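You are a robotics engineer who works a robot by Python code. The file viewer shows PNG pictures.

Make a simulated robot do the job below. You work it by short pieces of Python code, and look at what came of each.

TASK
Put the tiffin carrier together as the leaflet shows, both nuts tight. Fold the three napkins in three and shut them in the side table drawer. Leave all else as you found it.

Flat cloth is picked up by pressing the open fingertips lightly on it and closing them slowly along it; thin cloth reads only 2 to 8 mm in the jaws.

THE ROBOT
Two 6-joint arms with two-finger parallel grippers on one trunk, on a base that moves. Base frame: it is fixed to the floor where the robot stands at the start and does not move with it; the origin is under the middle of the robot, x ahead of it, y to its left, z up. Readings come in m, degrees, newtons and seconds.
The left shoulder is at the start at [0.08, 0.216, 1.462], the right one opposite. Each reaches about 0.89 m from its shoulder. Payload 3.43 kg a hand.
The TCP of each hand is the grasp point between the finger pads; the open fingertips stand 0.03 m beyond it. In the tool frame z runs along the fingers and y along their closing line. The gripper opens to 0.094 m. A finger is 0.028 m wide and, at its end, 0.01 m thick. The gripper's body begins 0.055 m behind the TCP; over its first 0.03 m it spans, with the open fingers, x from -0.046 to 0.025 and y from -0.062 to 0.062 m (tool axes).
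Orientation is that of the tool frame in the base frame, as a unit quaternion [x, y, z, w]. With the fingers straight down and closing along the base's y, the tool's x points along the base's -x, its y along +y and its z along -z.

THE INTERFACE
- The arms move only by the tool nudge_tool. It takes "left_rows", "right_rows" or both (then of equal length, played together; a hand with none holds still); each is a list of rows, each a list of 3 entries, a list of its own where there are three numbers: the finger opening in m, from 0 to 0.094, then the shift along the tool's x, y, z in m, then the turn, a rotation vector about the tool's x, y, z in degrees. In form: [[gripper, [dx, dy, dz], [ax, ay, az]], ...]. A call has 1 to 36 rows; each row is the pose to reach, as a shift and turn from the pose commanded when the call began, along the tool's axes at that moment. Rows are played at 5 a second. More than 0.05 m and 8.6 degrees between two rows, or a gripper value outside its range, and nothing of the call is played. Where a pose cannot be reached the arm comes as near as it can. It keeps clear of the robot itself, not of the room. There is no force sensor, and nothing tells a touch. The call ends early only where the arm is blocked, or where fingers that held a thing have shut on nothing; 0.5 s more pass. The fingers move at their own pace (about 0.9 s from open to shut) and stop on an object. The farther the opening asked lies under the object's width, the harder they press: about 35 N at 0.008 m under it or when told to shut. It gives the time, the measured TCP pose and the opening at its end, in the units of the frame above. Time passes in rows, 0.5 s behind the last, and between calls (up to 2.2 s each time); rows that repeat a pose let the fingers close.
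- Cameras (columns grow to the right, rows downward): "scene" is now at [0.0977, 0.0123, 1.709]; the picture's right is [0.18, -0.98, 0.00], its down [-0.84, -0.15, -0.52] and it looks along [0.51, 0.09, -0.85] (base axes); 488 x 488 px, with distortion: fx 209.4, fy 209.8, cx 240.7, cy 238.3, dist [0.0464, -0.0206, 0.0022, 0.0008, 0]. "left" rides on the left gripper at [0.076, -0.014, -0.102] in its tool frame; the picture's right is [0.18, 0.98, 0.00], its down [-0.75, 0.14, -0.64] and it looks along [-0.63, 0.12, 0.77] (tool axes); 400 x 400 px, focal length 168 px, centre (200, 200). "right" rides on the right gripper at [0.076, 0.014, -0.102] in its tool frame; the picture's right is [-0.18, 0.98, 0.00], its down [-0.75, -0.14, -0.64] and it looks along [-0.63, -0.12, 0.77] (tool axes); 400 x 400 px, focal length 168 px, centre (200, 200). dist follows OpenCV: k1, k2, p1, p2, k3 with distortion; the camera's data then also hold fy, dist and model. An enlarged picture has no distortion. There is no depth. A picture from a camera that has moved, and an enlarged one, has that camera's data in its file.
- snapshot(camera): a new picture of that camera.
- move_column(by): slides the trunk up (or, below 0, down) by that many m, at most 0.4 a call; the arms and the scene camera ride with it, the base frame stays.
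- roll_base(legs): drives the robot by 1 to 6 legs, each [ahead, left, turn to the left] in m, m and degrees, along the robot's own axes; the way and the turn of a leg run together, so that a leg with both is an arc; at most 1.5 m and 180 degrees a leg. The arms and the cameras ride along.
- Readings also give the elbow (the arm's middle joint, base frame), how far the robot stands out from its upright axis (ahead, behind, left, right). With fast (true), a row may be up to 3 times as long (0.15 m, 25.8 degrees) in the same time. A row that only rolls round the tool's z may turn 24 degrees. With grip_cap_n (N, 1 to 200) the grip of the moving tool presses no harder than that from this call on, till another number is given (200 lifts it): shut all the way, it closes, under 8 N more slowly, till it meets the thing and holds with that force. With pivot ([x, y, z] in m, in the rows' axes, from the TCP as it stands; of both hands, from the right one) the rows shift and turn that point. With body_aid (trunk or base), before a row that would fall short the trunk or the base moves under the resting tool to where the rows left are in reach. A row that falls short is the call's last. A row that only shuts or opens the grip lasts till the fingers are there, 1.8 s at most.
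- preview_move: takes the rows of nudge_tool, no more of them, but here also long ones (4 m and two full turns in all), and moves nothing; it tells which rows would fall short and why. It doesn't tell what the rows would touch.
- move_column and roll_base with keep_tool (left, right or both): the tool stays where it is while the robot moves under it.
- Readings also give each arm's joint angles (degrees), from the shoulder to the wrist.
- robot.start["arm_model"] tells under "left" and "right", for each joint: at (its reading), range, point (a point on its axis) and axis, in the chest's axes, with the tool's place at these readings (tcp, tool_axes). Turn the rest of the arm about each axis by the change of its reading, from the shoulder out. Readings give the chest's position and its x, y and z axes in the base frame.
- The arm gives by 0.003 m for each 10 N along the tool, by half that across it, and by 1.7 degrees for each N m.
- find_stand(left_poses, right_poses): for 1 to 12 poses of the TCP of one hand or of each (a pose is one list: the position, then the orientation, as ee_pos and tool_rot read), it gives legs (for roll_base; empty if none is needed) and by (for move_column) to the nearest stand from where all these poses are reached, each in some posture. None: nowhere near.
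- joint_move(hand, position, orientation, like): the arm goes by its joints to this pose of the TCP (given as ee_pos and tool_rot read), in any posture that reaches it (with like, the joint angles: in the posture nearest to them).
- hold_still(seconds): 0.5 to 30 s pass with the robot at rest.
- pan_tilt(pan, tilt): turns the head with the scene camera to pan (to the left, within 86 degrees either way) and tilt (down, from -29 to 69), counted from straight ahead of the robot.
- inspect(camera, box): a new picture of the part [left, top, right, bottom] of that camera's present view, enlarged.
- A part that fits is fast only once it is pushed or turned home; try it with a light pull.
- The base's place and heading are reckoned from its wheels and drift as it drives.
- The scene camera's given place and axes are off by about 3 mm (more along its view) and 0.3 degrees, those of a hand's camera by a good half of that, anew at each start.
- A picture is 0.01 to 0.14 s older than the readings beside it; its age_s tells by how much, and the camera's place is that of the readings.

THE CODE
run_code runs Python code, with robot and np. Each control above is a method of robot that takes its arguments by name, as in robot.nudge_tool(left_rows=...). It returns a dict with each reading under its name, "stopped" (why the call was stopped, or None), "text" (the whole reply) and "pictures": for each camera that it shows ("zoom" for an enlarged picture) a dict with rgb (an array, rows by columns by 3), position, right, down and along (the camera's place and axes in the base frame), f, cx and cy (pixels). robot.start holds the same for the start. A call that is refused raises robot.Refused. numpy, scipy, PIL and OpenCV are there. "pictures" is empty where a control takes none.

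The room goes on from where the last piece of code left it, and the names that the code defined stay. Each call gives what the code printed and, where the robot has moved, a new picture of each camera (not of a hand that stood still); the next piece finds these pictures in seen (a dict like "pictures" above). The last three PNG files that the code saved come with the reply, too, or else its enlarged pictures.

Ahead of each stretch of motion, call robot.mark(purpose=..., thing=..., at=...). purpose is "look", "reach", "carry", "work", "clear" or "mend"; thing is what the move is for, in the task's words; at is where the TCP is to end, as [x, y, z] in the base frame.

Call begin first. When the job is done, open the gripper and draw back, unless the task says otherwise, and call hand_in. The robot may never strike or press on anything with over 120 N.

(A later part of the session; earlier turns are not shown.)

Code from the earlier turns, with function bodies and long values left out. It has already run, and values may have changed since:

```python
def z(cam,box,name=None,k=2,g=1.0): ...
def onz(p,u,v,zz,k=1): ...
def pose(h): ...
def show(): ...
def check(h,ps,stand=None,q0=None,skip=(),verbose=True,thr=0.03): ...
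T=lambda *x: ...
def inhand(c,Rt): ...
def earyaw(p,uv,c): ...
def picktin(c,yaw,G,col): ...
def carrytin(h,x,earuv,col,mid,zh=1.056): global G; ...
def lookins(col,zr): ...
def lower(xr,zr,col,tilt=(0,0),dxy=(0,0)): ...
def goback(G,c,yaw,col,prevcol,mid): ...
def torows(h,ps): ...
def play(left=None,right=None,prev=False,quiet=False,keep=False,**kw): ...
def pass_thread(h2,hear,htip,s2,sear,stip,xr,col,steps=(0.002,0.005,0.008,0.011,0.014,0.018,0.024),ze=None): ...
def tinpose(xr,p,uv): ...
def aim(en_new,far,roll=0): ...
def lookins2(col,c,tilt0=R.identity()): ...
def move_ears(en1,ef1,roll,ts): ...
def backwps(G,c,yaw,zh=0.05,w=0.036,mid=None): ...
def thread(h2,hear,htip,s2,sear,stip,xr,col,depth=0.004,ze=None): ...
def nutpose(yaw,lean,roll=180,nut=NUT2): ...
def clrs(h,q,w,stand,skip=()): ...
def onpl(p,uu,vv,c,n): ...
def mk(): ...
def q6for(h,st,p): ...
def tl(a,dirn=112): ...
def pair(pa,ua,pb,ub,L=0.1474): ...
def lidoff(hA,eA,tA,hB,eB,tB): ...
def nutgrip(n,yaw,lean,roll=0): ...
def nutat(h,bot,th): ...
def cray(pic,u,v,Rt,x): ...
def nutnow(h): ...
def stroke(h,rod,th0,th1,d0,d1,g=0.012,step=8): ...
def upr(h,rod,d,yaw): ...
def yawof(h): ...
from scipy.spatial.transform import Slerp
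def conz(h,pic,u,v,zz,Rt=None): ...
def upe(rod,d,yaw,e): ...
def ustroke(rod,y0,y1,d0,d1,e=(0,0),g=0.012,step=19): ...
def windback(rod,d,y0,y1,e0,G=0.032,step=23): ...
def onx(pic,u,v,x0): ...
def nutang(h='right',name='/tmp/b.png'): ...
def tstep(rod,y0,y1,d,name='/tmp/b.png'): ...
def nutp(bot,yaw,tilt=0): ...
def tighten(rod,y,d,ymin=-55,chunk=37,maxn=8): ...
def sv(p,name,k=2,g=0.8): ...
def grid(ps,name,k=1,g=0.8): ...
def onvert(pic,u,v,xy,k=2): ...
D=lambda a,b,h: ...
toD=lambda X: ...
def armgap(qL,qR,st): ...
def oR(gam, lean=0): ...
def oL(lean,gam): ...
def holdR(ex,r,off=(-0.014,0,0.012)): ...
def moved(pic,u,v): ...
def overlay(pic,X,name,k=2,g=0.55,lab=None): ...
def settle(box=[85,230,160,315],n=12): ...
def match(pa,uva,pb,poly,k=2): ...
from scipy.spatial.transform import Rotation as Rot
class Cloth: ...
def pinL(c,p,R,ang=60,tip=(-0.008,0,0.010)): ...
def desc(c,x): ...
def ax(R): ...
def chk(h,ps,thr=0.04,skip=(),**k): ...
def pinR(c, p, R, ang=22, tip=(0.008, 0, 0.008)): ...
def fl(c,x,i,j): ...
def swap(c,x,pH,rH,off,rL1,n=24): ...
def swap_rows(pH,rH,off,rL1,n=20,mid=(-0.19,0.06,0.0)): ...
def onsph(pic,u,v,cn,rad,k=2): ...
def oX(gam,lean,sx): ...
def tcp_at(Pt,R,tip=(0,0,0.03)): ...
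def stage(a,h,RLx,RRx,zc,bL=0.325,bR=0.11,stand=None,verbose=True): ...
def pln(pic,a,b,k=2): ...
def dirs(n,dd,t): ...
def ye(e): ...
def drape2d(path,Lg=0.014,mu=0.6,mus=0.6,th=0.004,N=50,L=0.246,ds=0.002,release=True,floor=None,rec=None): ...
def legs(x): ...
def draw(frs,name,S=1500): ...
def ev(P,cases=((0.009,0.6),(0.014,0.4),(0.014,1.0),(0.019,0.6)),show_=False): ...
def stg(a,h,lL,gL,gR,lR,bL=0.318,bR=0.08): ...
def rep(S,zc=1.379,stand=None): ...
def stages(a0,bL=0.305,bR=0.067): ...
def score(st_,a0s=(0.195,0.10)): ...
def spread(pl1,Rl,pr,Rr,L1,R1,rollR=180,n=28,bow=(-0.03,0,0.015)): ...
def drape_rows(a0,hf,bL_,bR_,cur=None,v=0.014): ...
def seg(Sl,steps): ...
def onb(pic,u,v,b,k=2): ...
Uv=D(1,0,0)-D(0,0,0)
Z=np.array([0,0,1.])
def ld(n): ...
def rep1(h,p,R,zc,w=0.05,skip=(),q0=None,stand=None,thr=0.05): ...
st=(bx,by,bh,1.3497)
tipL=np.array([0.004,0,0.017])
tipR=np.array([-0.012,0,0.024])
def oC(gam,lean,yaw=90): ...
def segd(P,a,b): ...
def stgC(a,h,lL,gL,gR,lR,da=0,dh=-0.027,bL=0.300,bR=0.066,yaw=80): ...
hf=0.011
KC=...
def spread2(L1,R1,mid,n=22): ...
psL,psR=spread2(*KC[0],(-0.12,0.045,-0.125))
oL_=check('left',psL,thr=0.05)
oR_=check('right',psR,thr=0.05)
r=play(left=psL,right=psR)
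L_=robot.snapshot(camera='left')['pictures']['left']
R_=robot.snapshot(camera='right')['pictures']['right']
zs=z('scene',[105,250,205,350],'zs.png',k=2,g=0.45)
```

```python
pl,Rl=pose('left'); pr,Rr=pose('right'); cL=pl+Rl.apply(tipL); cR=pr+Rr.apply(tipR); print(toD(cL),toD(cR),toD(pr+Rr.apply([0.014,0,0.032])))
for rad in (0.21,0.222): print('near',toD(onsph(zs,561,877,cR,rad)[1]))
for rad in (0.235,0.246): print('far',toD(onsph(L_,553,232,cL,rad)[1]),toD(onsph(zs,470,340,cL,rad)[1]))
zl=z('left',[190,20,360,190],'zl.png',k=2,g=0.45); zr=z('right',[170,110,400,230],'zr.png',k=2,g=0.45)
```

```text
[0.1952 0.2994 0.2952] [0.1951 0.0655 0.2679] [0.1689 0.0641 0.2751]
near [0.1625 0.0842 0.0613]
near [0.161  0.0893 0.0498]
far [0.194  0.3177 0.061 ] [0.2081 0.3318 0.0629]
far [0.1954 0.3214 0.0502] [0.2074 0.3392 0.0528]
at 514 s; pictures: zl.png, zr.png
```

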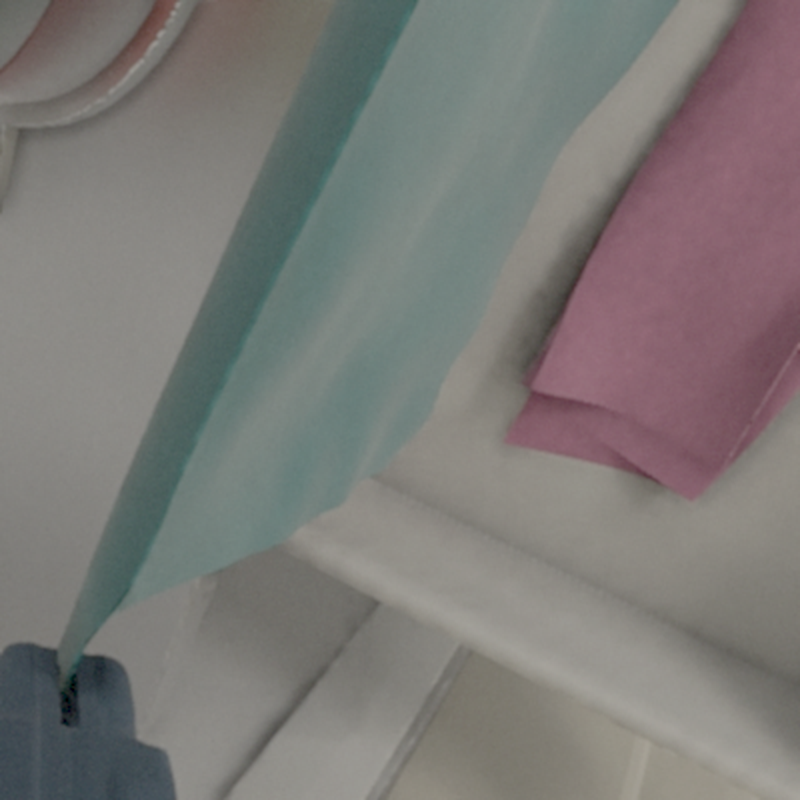

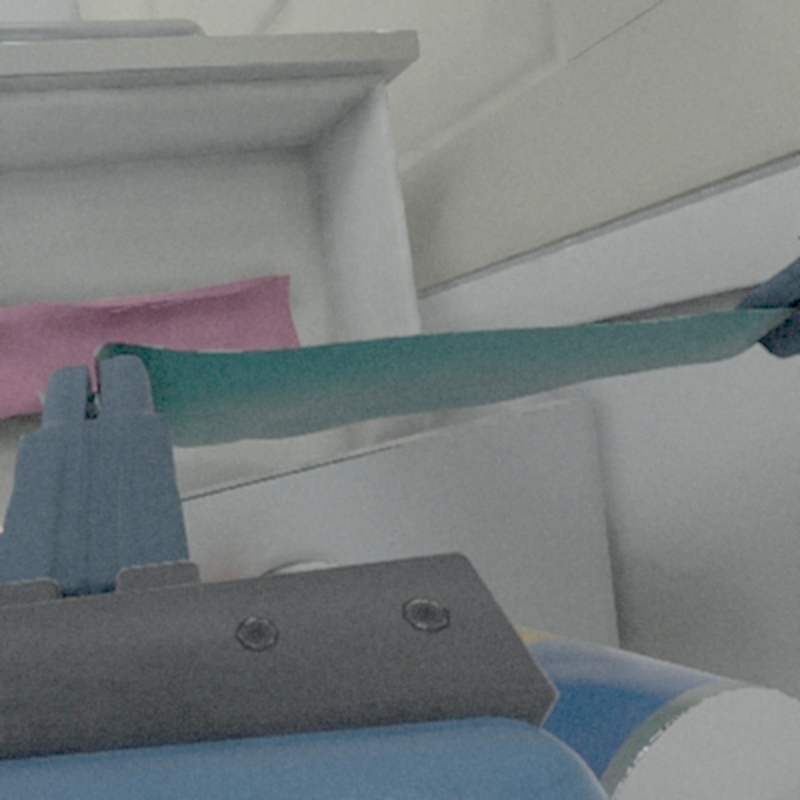

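```python
K=[stgC(0.213,0.268,33,12,20,-35),stgC(0.196,0.254,34,12,20,-36),stgC(0.132,0.236,38,12,20,-40)]
rep(K,1.3497)
psL,psR=seg(K,[3,2,6])
robot.mark(purpose='work',thing='teal napkin: fold in three, first layer',at=[float(v) for v in K[-1][0][0]])
r=play(left=psL,right=psR)
zl=z('left',[190,0,360,170],'zl.png',k=2,g=0.45); zr=z('right',[130,110,330,270],'zr.png',k=2,g=0.45); zs=z('scene',[110,275,200,365],'zs.png',k=2,g=0.45)
```

```text
L [ -5.  36.   0.  74.  30. -91.  17.] 0.0 R [-25.  -0.   0. 122.  22. -88. 114.] 0.0 gap 0.075 {} {}
L [ -3.  35.   0.  73.  31. -89.  15.] 0.0 R [-27.  -0.   0. 119.  22. -84. 115.] 0.0 gap 0.072 {} {}
L [  5.  34.   0.  70.  37. -90.   7.] 0.0 R [-35.   2.   0. 112.  21. -74. 120.] 0.0 gap 0.062 {} {}
left 11 rows; off mm [-0.3  0.6  0.9] deg [0.04 0.29 0.03] w 0.0016
right 11 rows; off mm [-0.4 -0.4  0.5] deg [-0.02 -0.01 -0.14] w 0.0016
at 517 s; pictures: scene, right, left, zl.png, zr.png, zs.png
```

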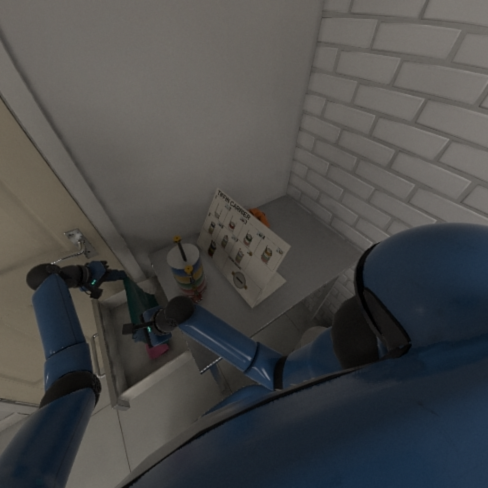

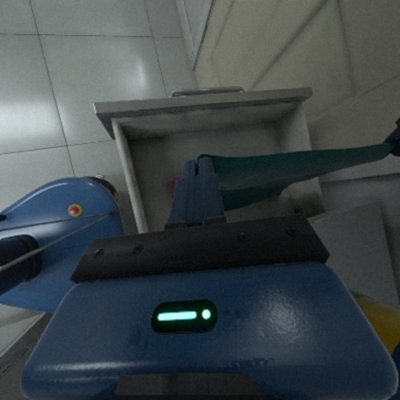

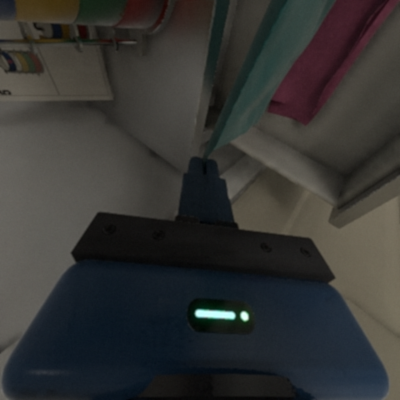

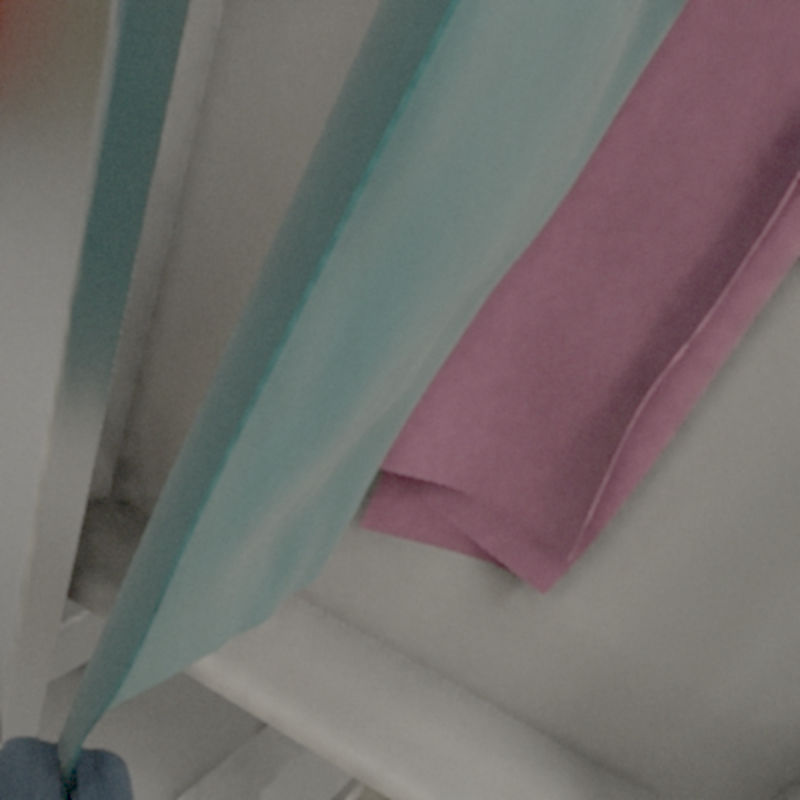

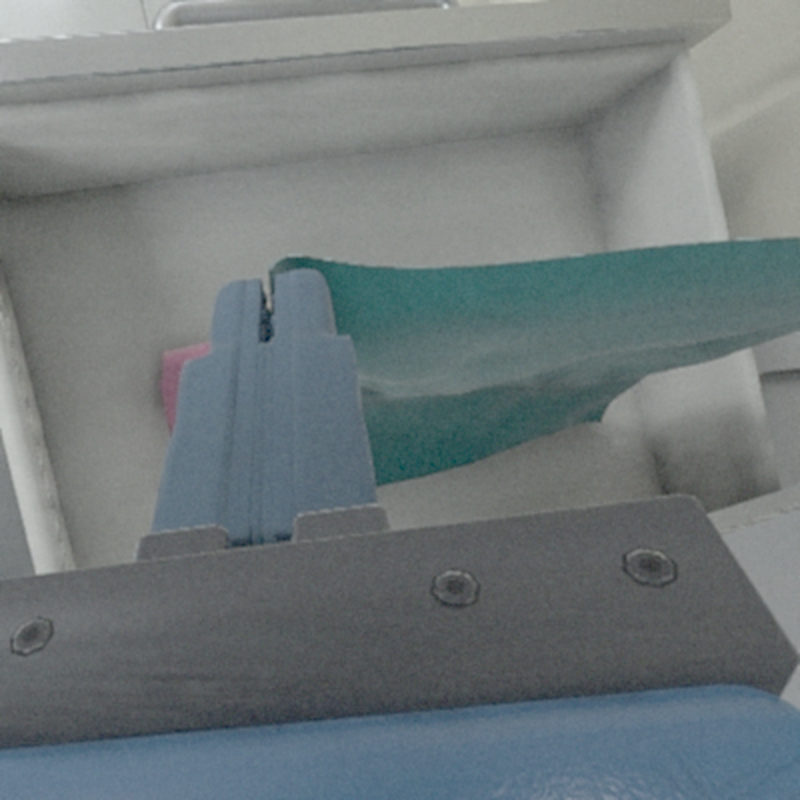

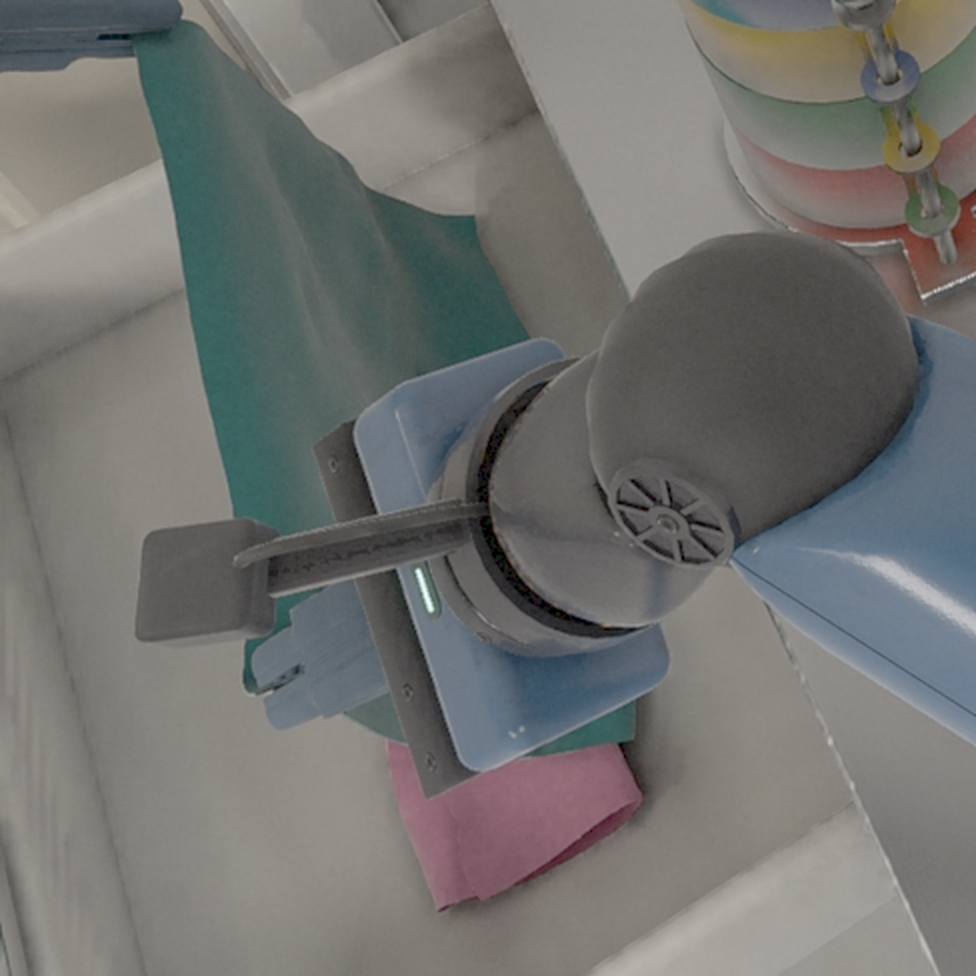

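```python
print('near',np.round(toD(onz(zs,634,740,0.72,2)),3),'far',np.round(toD(onz(zs,475,216,0.71,2)),3))
X,e=T((zs,475,216),(zr,602,421)); print('far tri',np.round(toD(X),3),e)
X,e=T((zl,318,578),(zr,602,421)); print('far tri l',np.round(toD(X),3),e)
print('edge r',[tuple(np.round(toD(onz(zr,u,v,0.714,2))[:2],3).tolist()) for u,v in [(602,421),(540,437),(470,463),(380,485)]])
print('pink',[tuple(np.round(toD(onz(zs,u,v,0.712,2))[:2],3).tolist()) for u,v in [(441,910),(642,800)]])
zs2=z('scene',[140,330,180,370],'zs.png',k=2,g=0.45)
```

```text
near [0.173 0.078 0.02 ] far [0.191 0.319 0.01 ]
far tri [ 0.189  0.334 -0.014] [1.2495490303735322e-05, 1.2495490303716022e-05]
far tri l [ 0.193  0.369 -0.055] [0.0008777140773241429, 0.0008777140773241165]
edge r [(0.185, 0.311), (0.185, 0.267), (0.188, 0.218), (0.187, 0.162)]
pink [(0.096, 0.065), (0.167, 0.06)]
at 517 s; pictures: zs.png
```

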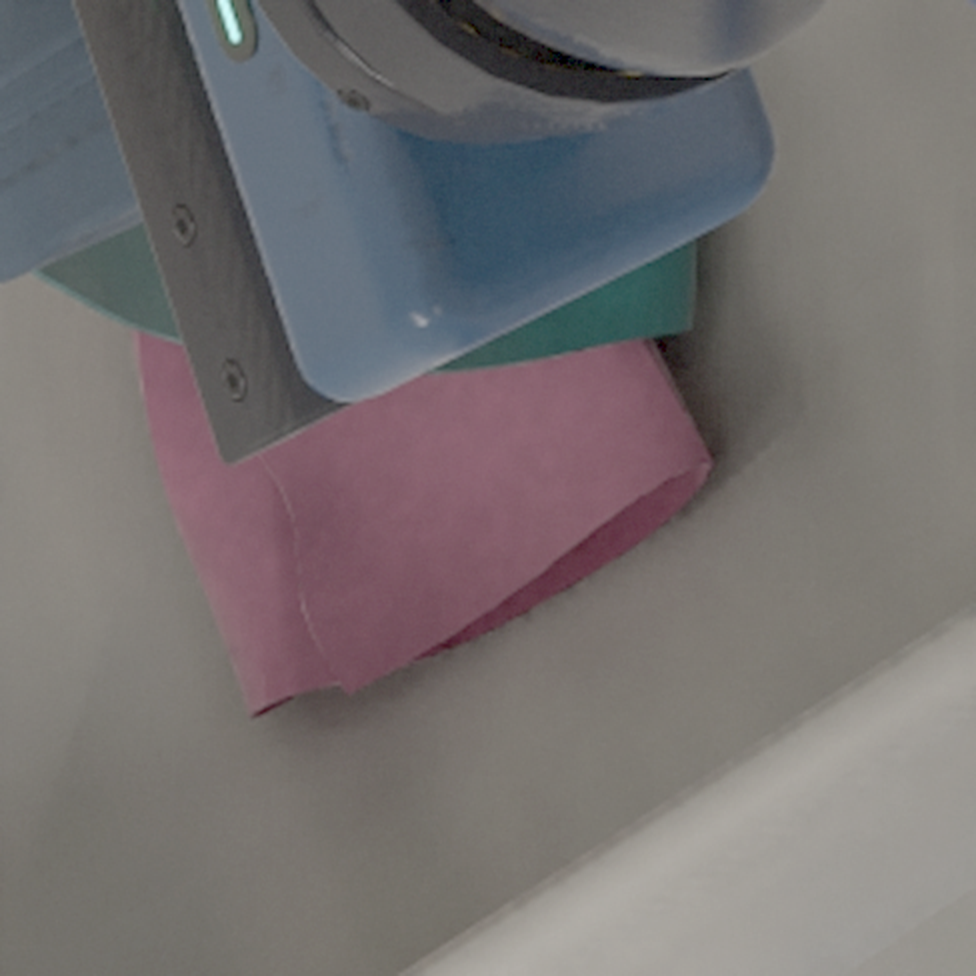

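```python
K=[stgC(0.112,0.195,38,13,20,-40),stgC(0.105,0.173,38,13,20,-39),stgC(0.19,0.102,30,15,20,-5,da=-0.002,dh=-0.025)]
rep(K,1.3497)
psL,psR=seg(K,[4,3,11])
oR_=check('right',psR,thr=0.03); oL_=check('left',psL,thr=0.03); print(min(armgap(a,b,st) for a,b in zip(oL_[0],oR_[0])))
robot.mark(purpose='work',thing='teal napkin: fold in three, second layer',at=[float(v) for v in K[-1][0][0]])
r=play(left=psL,right=psR)
zl=z('left',[180,30,400,250],'zl.png',k=2,g=0.45); zr=z('right',[130,40,400,260],'zr.png',k=2,g=0.45); zs=z('scene',[110,280,200,370],'zs.png',k=2,g=0.45)
```

```text
L [  7.  33.   0.  64.  38. -85.   1.] 0.0 R [-37.   2.   0. 104.  20. -66. 120.] 0.0 gap 0.054 {} {}
L [  8.  33.   0.  60.  38. -82.  -2.] 0.0 R [-39.   2.   0. 100.  19. -63. 120.] 0.0 gap 0.053 {} {}
L [ -4.  34.   0.  48.  30. -64.   2.] 0.0 R [-43.   6.   0.  91.  -9. -78. 121.] 0.0 gap 0.045 {} {}
right 18 rows, ik err 0.0 q end [-43.   6.   0.  91.  -9. -78. 121.] min [-43.   2.   0.  91.  -9. -78. 120.] max [-36.   6.   0. 110.  20. -63. 121.] step 3.0
   near: {('hand', 'table'): (0.014, 17)}
left 18 rows, ik err 0.0 q end [ -4.  34.   0.  49.  30. -65.   3.] min [ -4.  32.   0.  49.  30. -89.  -2.] max [  8.  34.   0.  69.  38. -65.   6.] step 2.0
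   near: {}
0.029
left 18 rows; off mm [ 0.3 -0.4 -0.3] deg [-0.18 -0.33  0.05] w 0.0016
right 18 rows; off mm [-0.4 -0.1 -0.7] deg [0.1  0.46 0.45] w 0.0016
at 522 s; pictures: scene, right, left, zl.png, zr.png, zs.png
```

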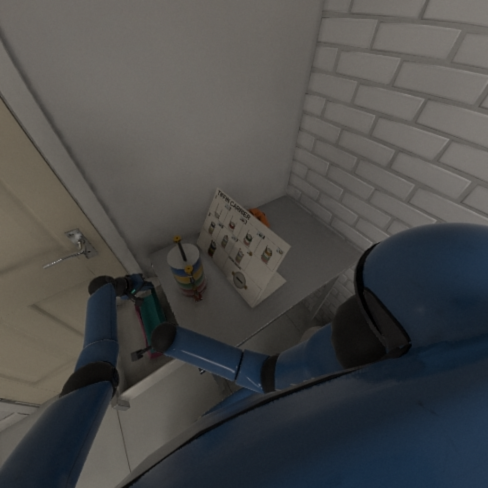

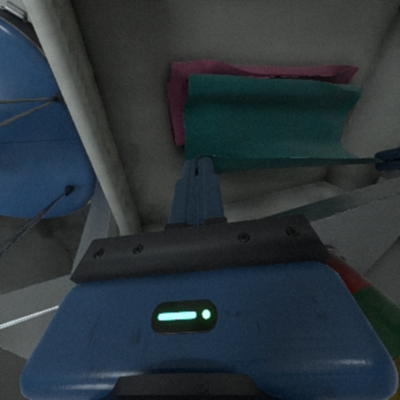

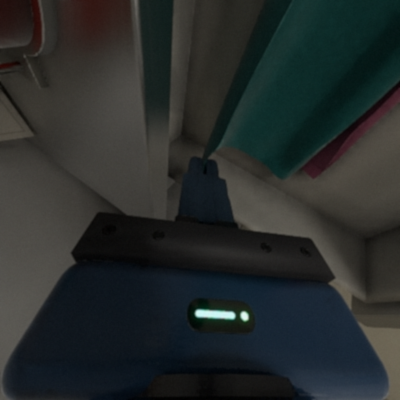

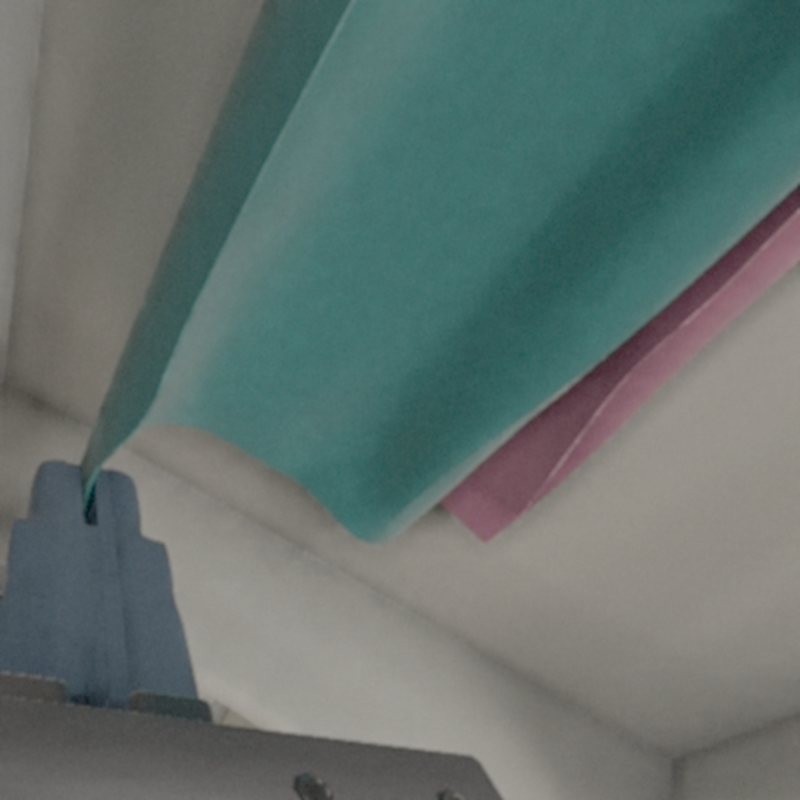

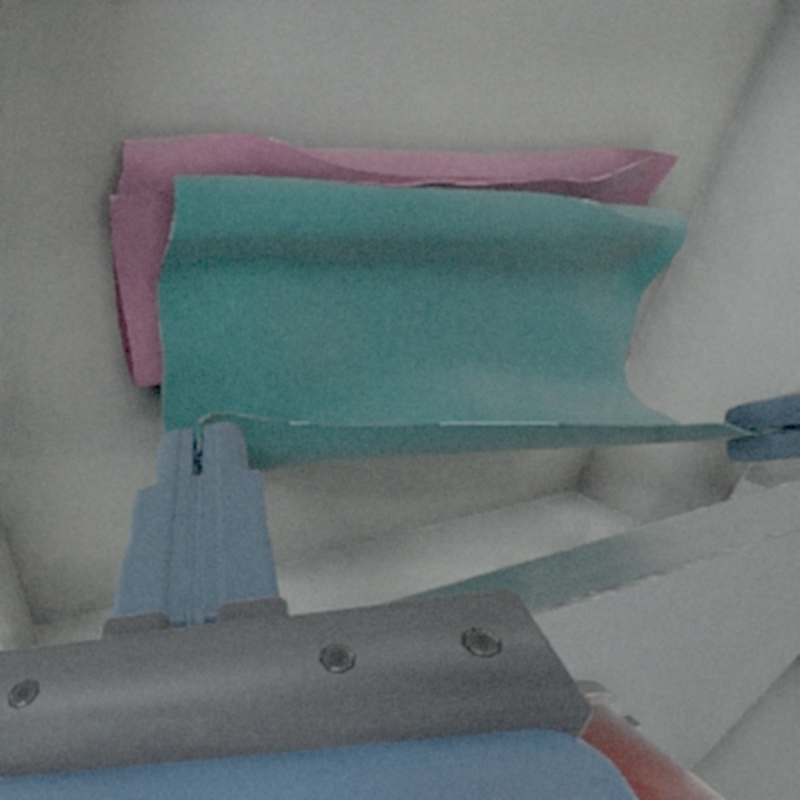

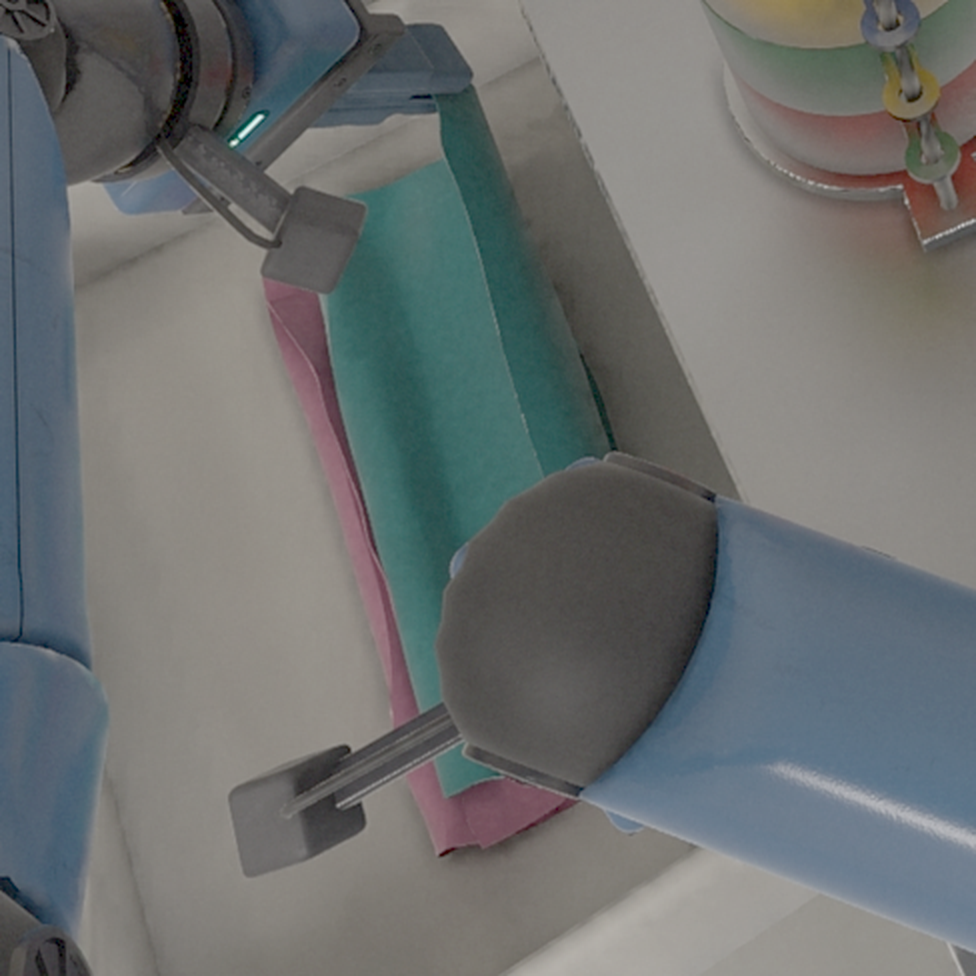

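```python
for nm,a,b in (('near',(zr,175,178),(zs,445,797)),('far',(zr,686,222),(zl,375,542))):
    X,e=T(a,b); print(nm,np.round(toD(X),3),np.round(e,4))
print('fold s',[tuple(np.round(toD(onz(zs,u,v,0.725,2))[:2],3).tolist()) for u,v in [(328,300),(340,400),(385,570),(445,797)]])
print('fold r',[tuple(np.round(toD(onz(zr,u,v,0.725,2))[:2],3).tolist()) for u,v in [(175,178),(300,178),(450,188),(600,200),(686,218)]])
print('bottom edge',[tuple(np.round(toD(onz(zs,u,v,0.712,2))[:2],3).tolist()) for u,v in [(585,355),(617,450)]])
P=np.array([onb(zl,u,v,0.312) for u,v in [(145,425),(200,428),(270,465),(330,515),(365,541),(400,535)]]); print(np.round(P[:,[0,2]],3).tolist())
```

```text
near [0.105 0.076 0.026] [0.0009 0.0009]
far [0.125 0.323 0.019] [0.0008 0.0008]
fold s [(0.124, 0.282), (0.116, 0.238), (0.111, 0.165), (0.106, 0.078)]
fold r [(0.105, 0.076), (0.106, 0.118), (0.11, 0.178), (0.116, 0.254), (0.124, 0.311)]
bottom edge [(0.201, 0.21), (0.198, 0.167)]
[[0.202, 0.039], [0.189, 0.027], [0.164, 0.027], [0.142, 0.034], [0.13, 0.037], [0.122, 0.026]]
at 522 s; pictures: none, as the robot has not moved
```

```python
K=[stgC(0.175,0.076,29,16,18,-6,da=0.003,dh=-0.019,bL=0.305,bR=0.070),stgC(0.134,0.055,29,15,15,-6,da=0.004,dh=-0.014,bL=0.311,bR=0.075,yaw=85)]
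rep(K,1.3497)
psL,psR=seg(K,[3,5])
robot.mark(purpose='work',thing='teal napkin: fold in three, third layer',at=[float(v) for v in K[-1][0][0]])
r=play(left=psL,right=psR)
zl=z('left',[130,30,370,270],'zl.png',k=2,g=0.45); zr=z('right',[130,40,400,260],'zr.png',k=2,g=0.45); zs=z('scene',[110,280,200,370],'zs.png',k=2,g=0.45)
```

```text
L [ -3.  36.   0.  39.  31. -58.  -2.] 0.0 R [-43.   8.   0.  85.  -7. -75. 121.] 0.0 gap 0.059 {} {}
L [  2.  45.   0.  19.  36. -52. -14.] 0.0 R [-45.  15.   0.  73.  -6. -73. 128.] 0.0 gap 0.062 {'hand-dfar': 0.032} {'hand-dnear': 0.032}
left 8 rows; off mm [-0.6  0.  -0.3] deg [0.27 0.03 0.25] w 0.0016
right 8 rows; off mm [-0.4  0.7 -0.5] deg [ 0.04 -0.24 -0.33] w 0.0016
at 524 s; pictures: scene, right, left, zl.png, zr.png, zs.png
```

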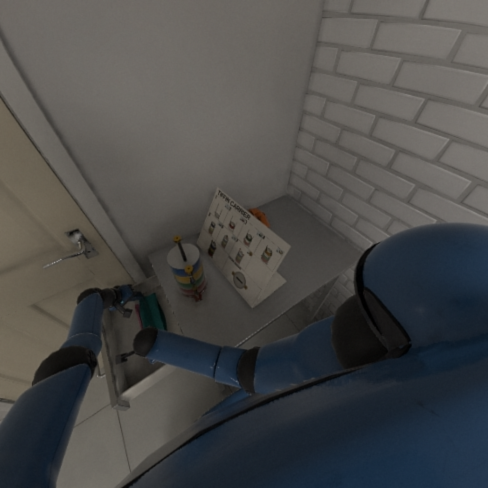

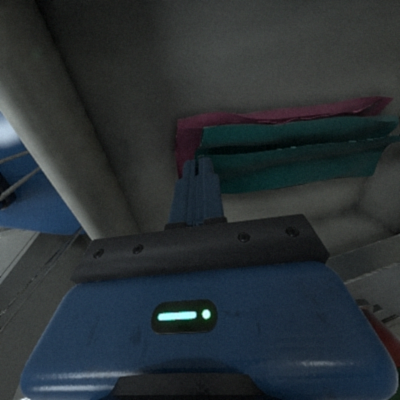

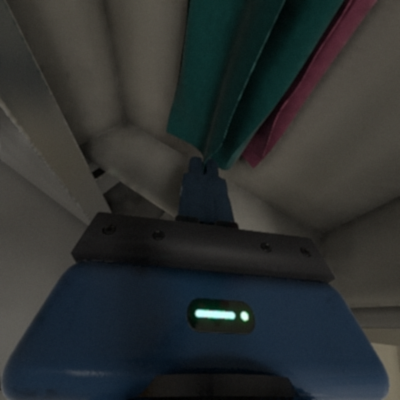

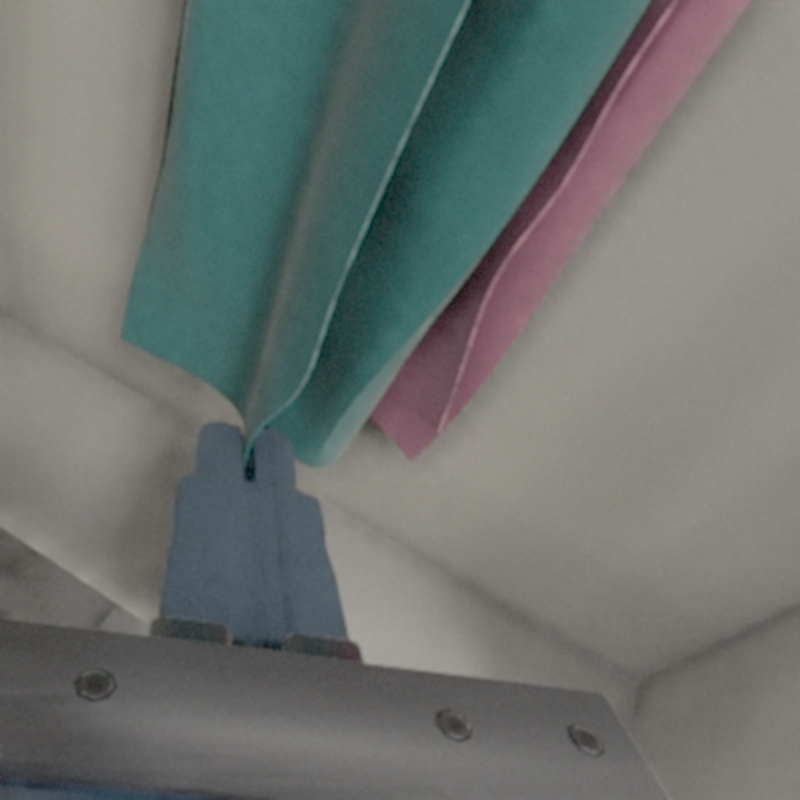

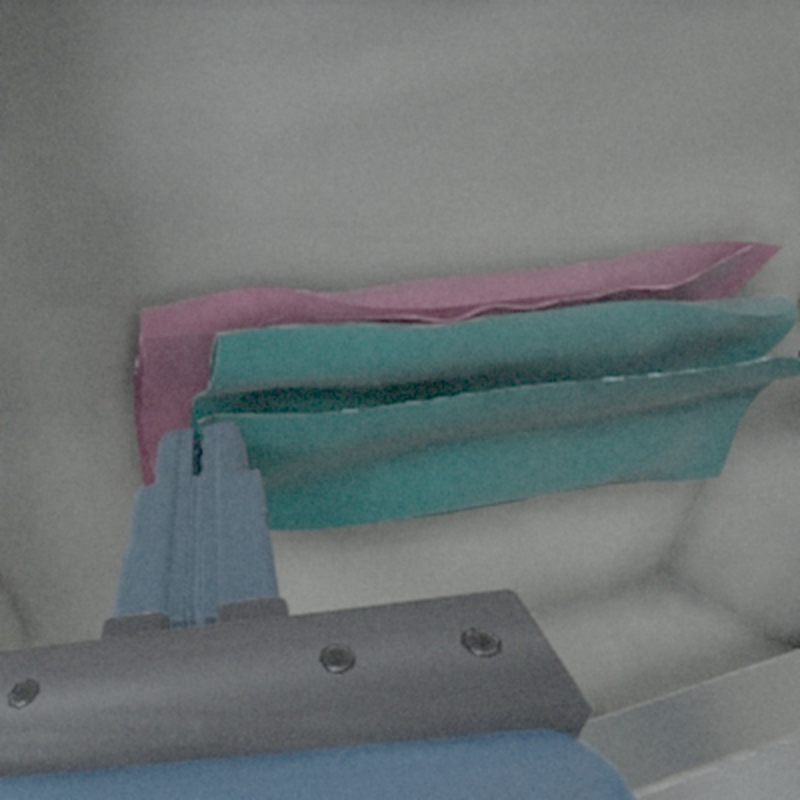

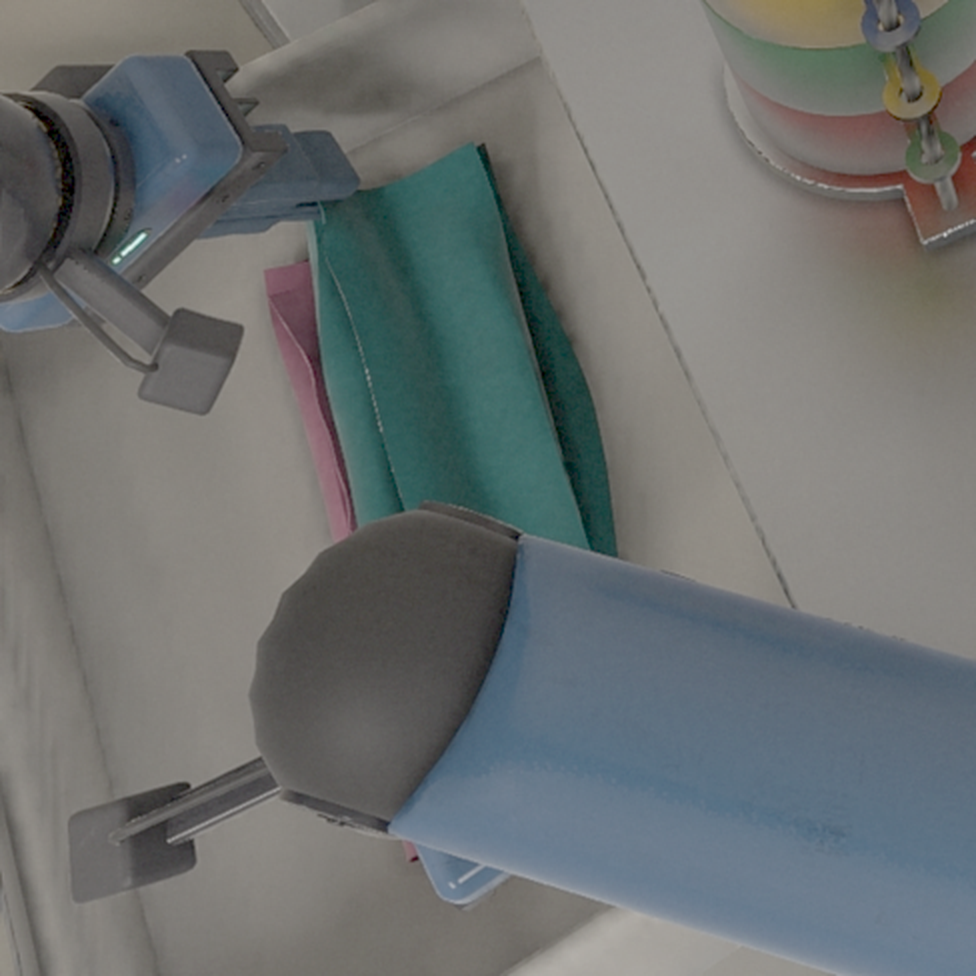

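```python
X,e=T((zr,720,477),(zl,122,338)); print('fold2 far',np.round(toD(X),3),np.round(e,4))
print('fold2 s',[tuple(np.round(toD(onz(zs,u,v,0.725,2))[:2],3).tolist()) for u,v in [(475,145),(520,310),(585,545)]])
print('fold2 r',[tuple(np.round(toD(onz(zr,u,v,0.725,2))[:2],3).tolist()) for u,v in [(720,477),(500,497),(380,522),(272,528)]])
print('bottom edge',[tuple(np.round(toD(onz(zs,u,v,0.708,2))[:2],3).tolist()) for u,v in [(484,145),(580,365),(616,555)]])
print('top edge',[tuple(np.round(toD(onz(zs,u,v,0.745,2))[:2],3).tolist()) for u,v in [(330,260),(370,380),(402,505)]],[tuple(np.round(toD(onz(zr,u,v,0.745,2))[:2],3).tolist()) for u,v in [(350,412),(600,380)]])
```

```text
fold2 far [0.192 0.313 0.026] [0.0014 0.0014]
fold2 s [(0.195, 0.316), (0.186, 0.235), (0.176, 0.133)]
fold2 r [(0.195, 0.317), (0.174, 0.197), (0.171, 0.143), (0.162, 0.099)]
bottom edge [(0.196, 0.325), (0.197, 0.21), (0.183, 0.131)]
top edge [(0.132, 0.285), (0.131, 0.228), (0.127, 0.175)] [(0.116, 0.118), (0.124, 0.205)]
at 524 s; pictures: none, as the robot has not moved
```

```python
pl,Rl=pose('left'); pr,Rr=pose('right')
offs=[(-0.003,-0.001),(-0.003,-0.001),(-0.009,0.004),(-0.016,0.015),(-0.018,0.04),(-0.018,0.07)]; ws=[0,0.02,0.02,0.02,0.02,0.02]
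psL=[(pl+Uv*a+Z*h,Rl,w) for (a,h),w in zip(offs,ws)][1:]
offs=[(-0.003,-0.001),(-0.004,0.005),(-0.002,0.018),(0.008,0.045),(0.022,0.08)]
psR=[(pr+Uv*a+Z*h,Rr,0.018) for a,h in offs]
psL[0]=(pl,Rl,0.02); psR[0]=(pr,Rr,0.018)
qL=chk('left',psL,0.03); qR=chk('right',psR,0.03); print([armgap(a,b,st) for a,b in zip(qL,qR)])
robot.mark(purpose='clear',thing='folded teal napkin',at=[float(v) for v in psL[-1][0]])
r=play(left=psL,right=psR)
zl=z('left',[130,0,370,240],'zl.png',k=2,g=0.45); zr=z('right',[130,40,400,260],'zr.png',k=2,g=0.45); zs=z('scene',[235,190,295,250],'zs.png',k=2,g=0.5)
```

```text
left 5 rows, ik err 0.0 q end [  4.  34.   0.  53.  30. -72.  -2.] min [  2.  34.   0.  23.  30. -72. -13.] max [  4.  43.   0.  53.  35. -53.  -2.] step 10.0
   near: {}
right 5 rows, ik err 0.0 q end [-43.  12.   0.  91.  -5. -88. 125.] min [-46.  12.   0.  73.  -6. -88. 125.] max [-43.  15.   0.  91.  -5. -73. 129.] step 8.0
   near: {}
[0.055, 0.052, 0.05, 0.034, 0.018]
left 5 rows; off mm [-0.2 -0.  -0. ] deg [-0.12  0.08  0.06] w 0.0195
right 5 rows; off mm [ 0.6 -0.  -0.3] deg [0. 0. 0.] w 0.0175
at 526 s; pictures: scene, right, left, zl.png, zr.png, zs.png
```

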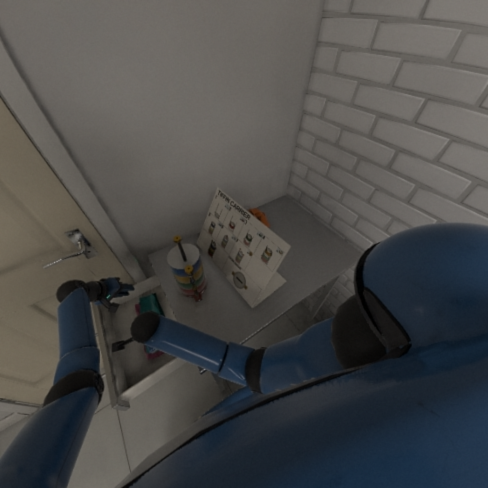

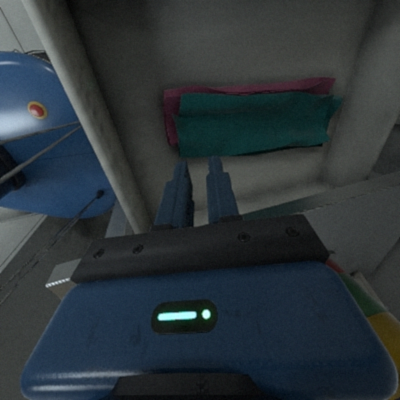

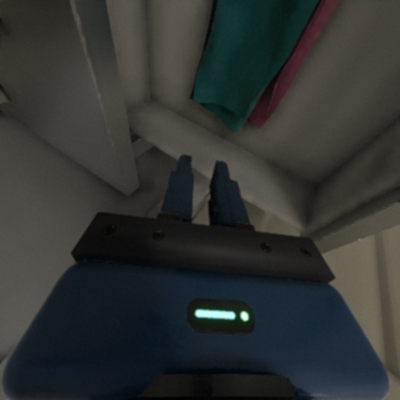

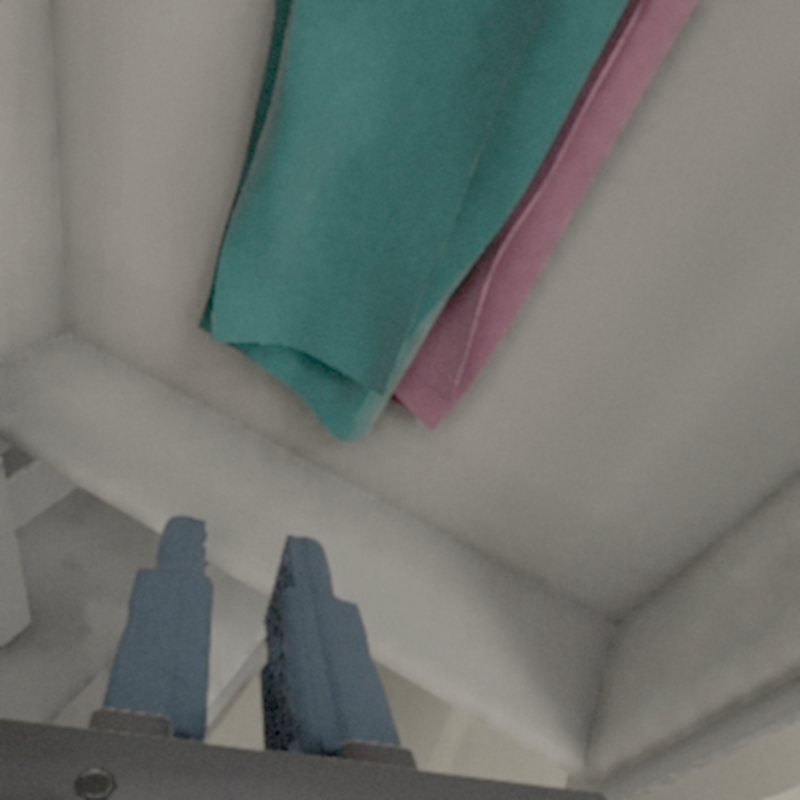

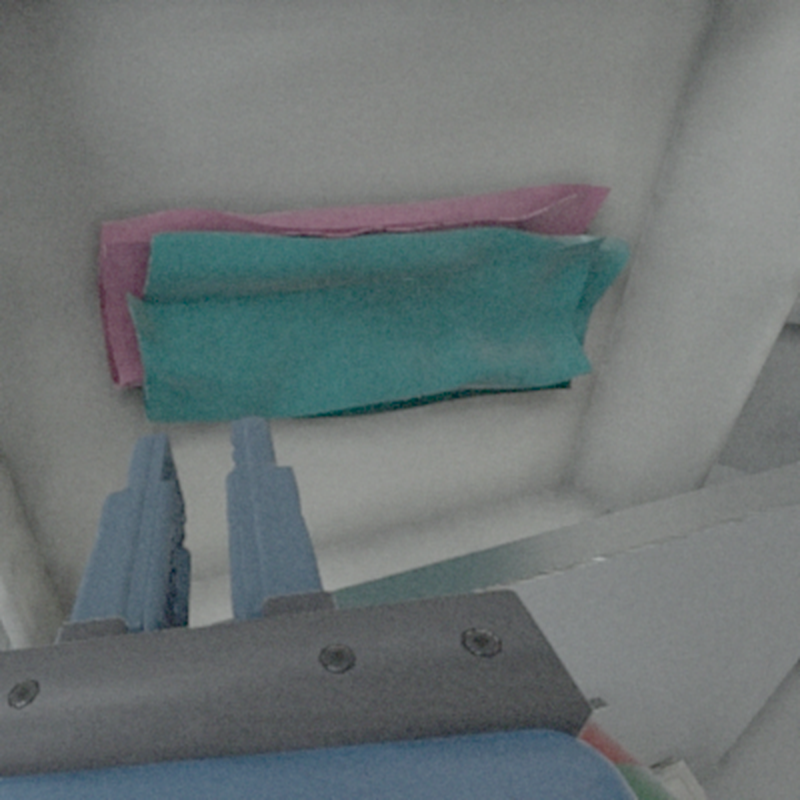

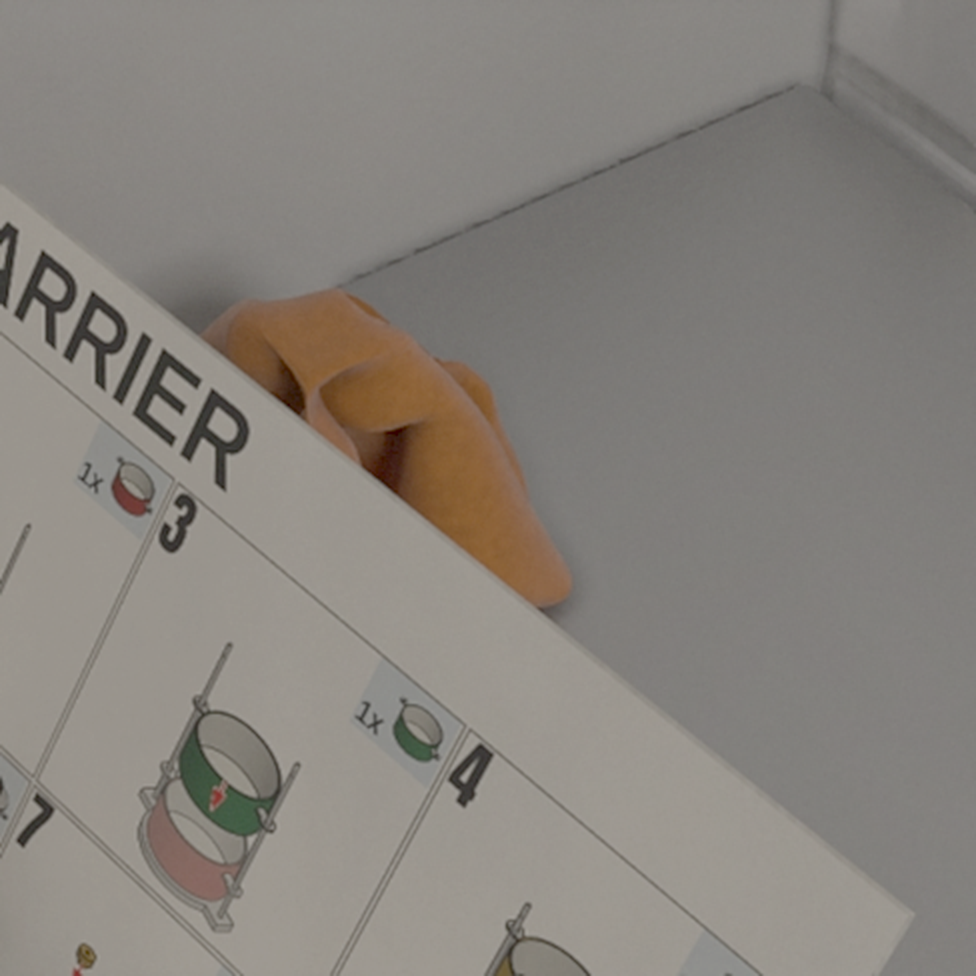

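```python
for nm,uv,zz in (('fold1 near',(152,235),0.725),('top near',(128,295),0.729),('fold2 near',(148,418),0.722),('top mid',(330,285),0.729),('fold1 mid',(330,238),0.727),('fold2 mid',(330,410),0.724),('top far',(603,238),0.733),('fold1 far',(628,250),0.722),('fold2 far',(590,373),0.725),('bottom far',(570,386),0.706)):
    print(nm,np.round(toD(onz(zr,*uv,zz,2)),3))
o1,o2,o3=ld('349_right'),ld('345_right'),ld('207_zoom')
sv(o1,'a.png',2,0.5); sv(o2,'b.png',2,0.5); sv(o3,'c.png',2,0.5)
```

```text
fold1 near [0.092 0.085 0.025]
top near [0.11  0.071 0.029]
fold2 near [0.163 0.07  0.022]
top mid [0.12  0.158 0.029]
fold1 mid [0.103 0.159 0.027]
fold2 mid [0.177 0.161 0.024]
top far [0.121 0.293 0.033]
fold1 far [0.13  0.322 0.022]
fold2 far [0.189 0.318 0.025]
bottom far [0.203 0.328 0.006]
at 526 s; pictures: a.png, b.png, c.png
```

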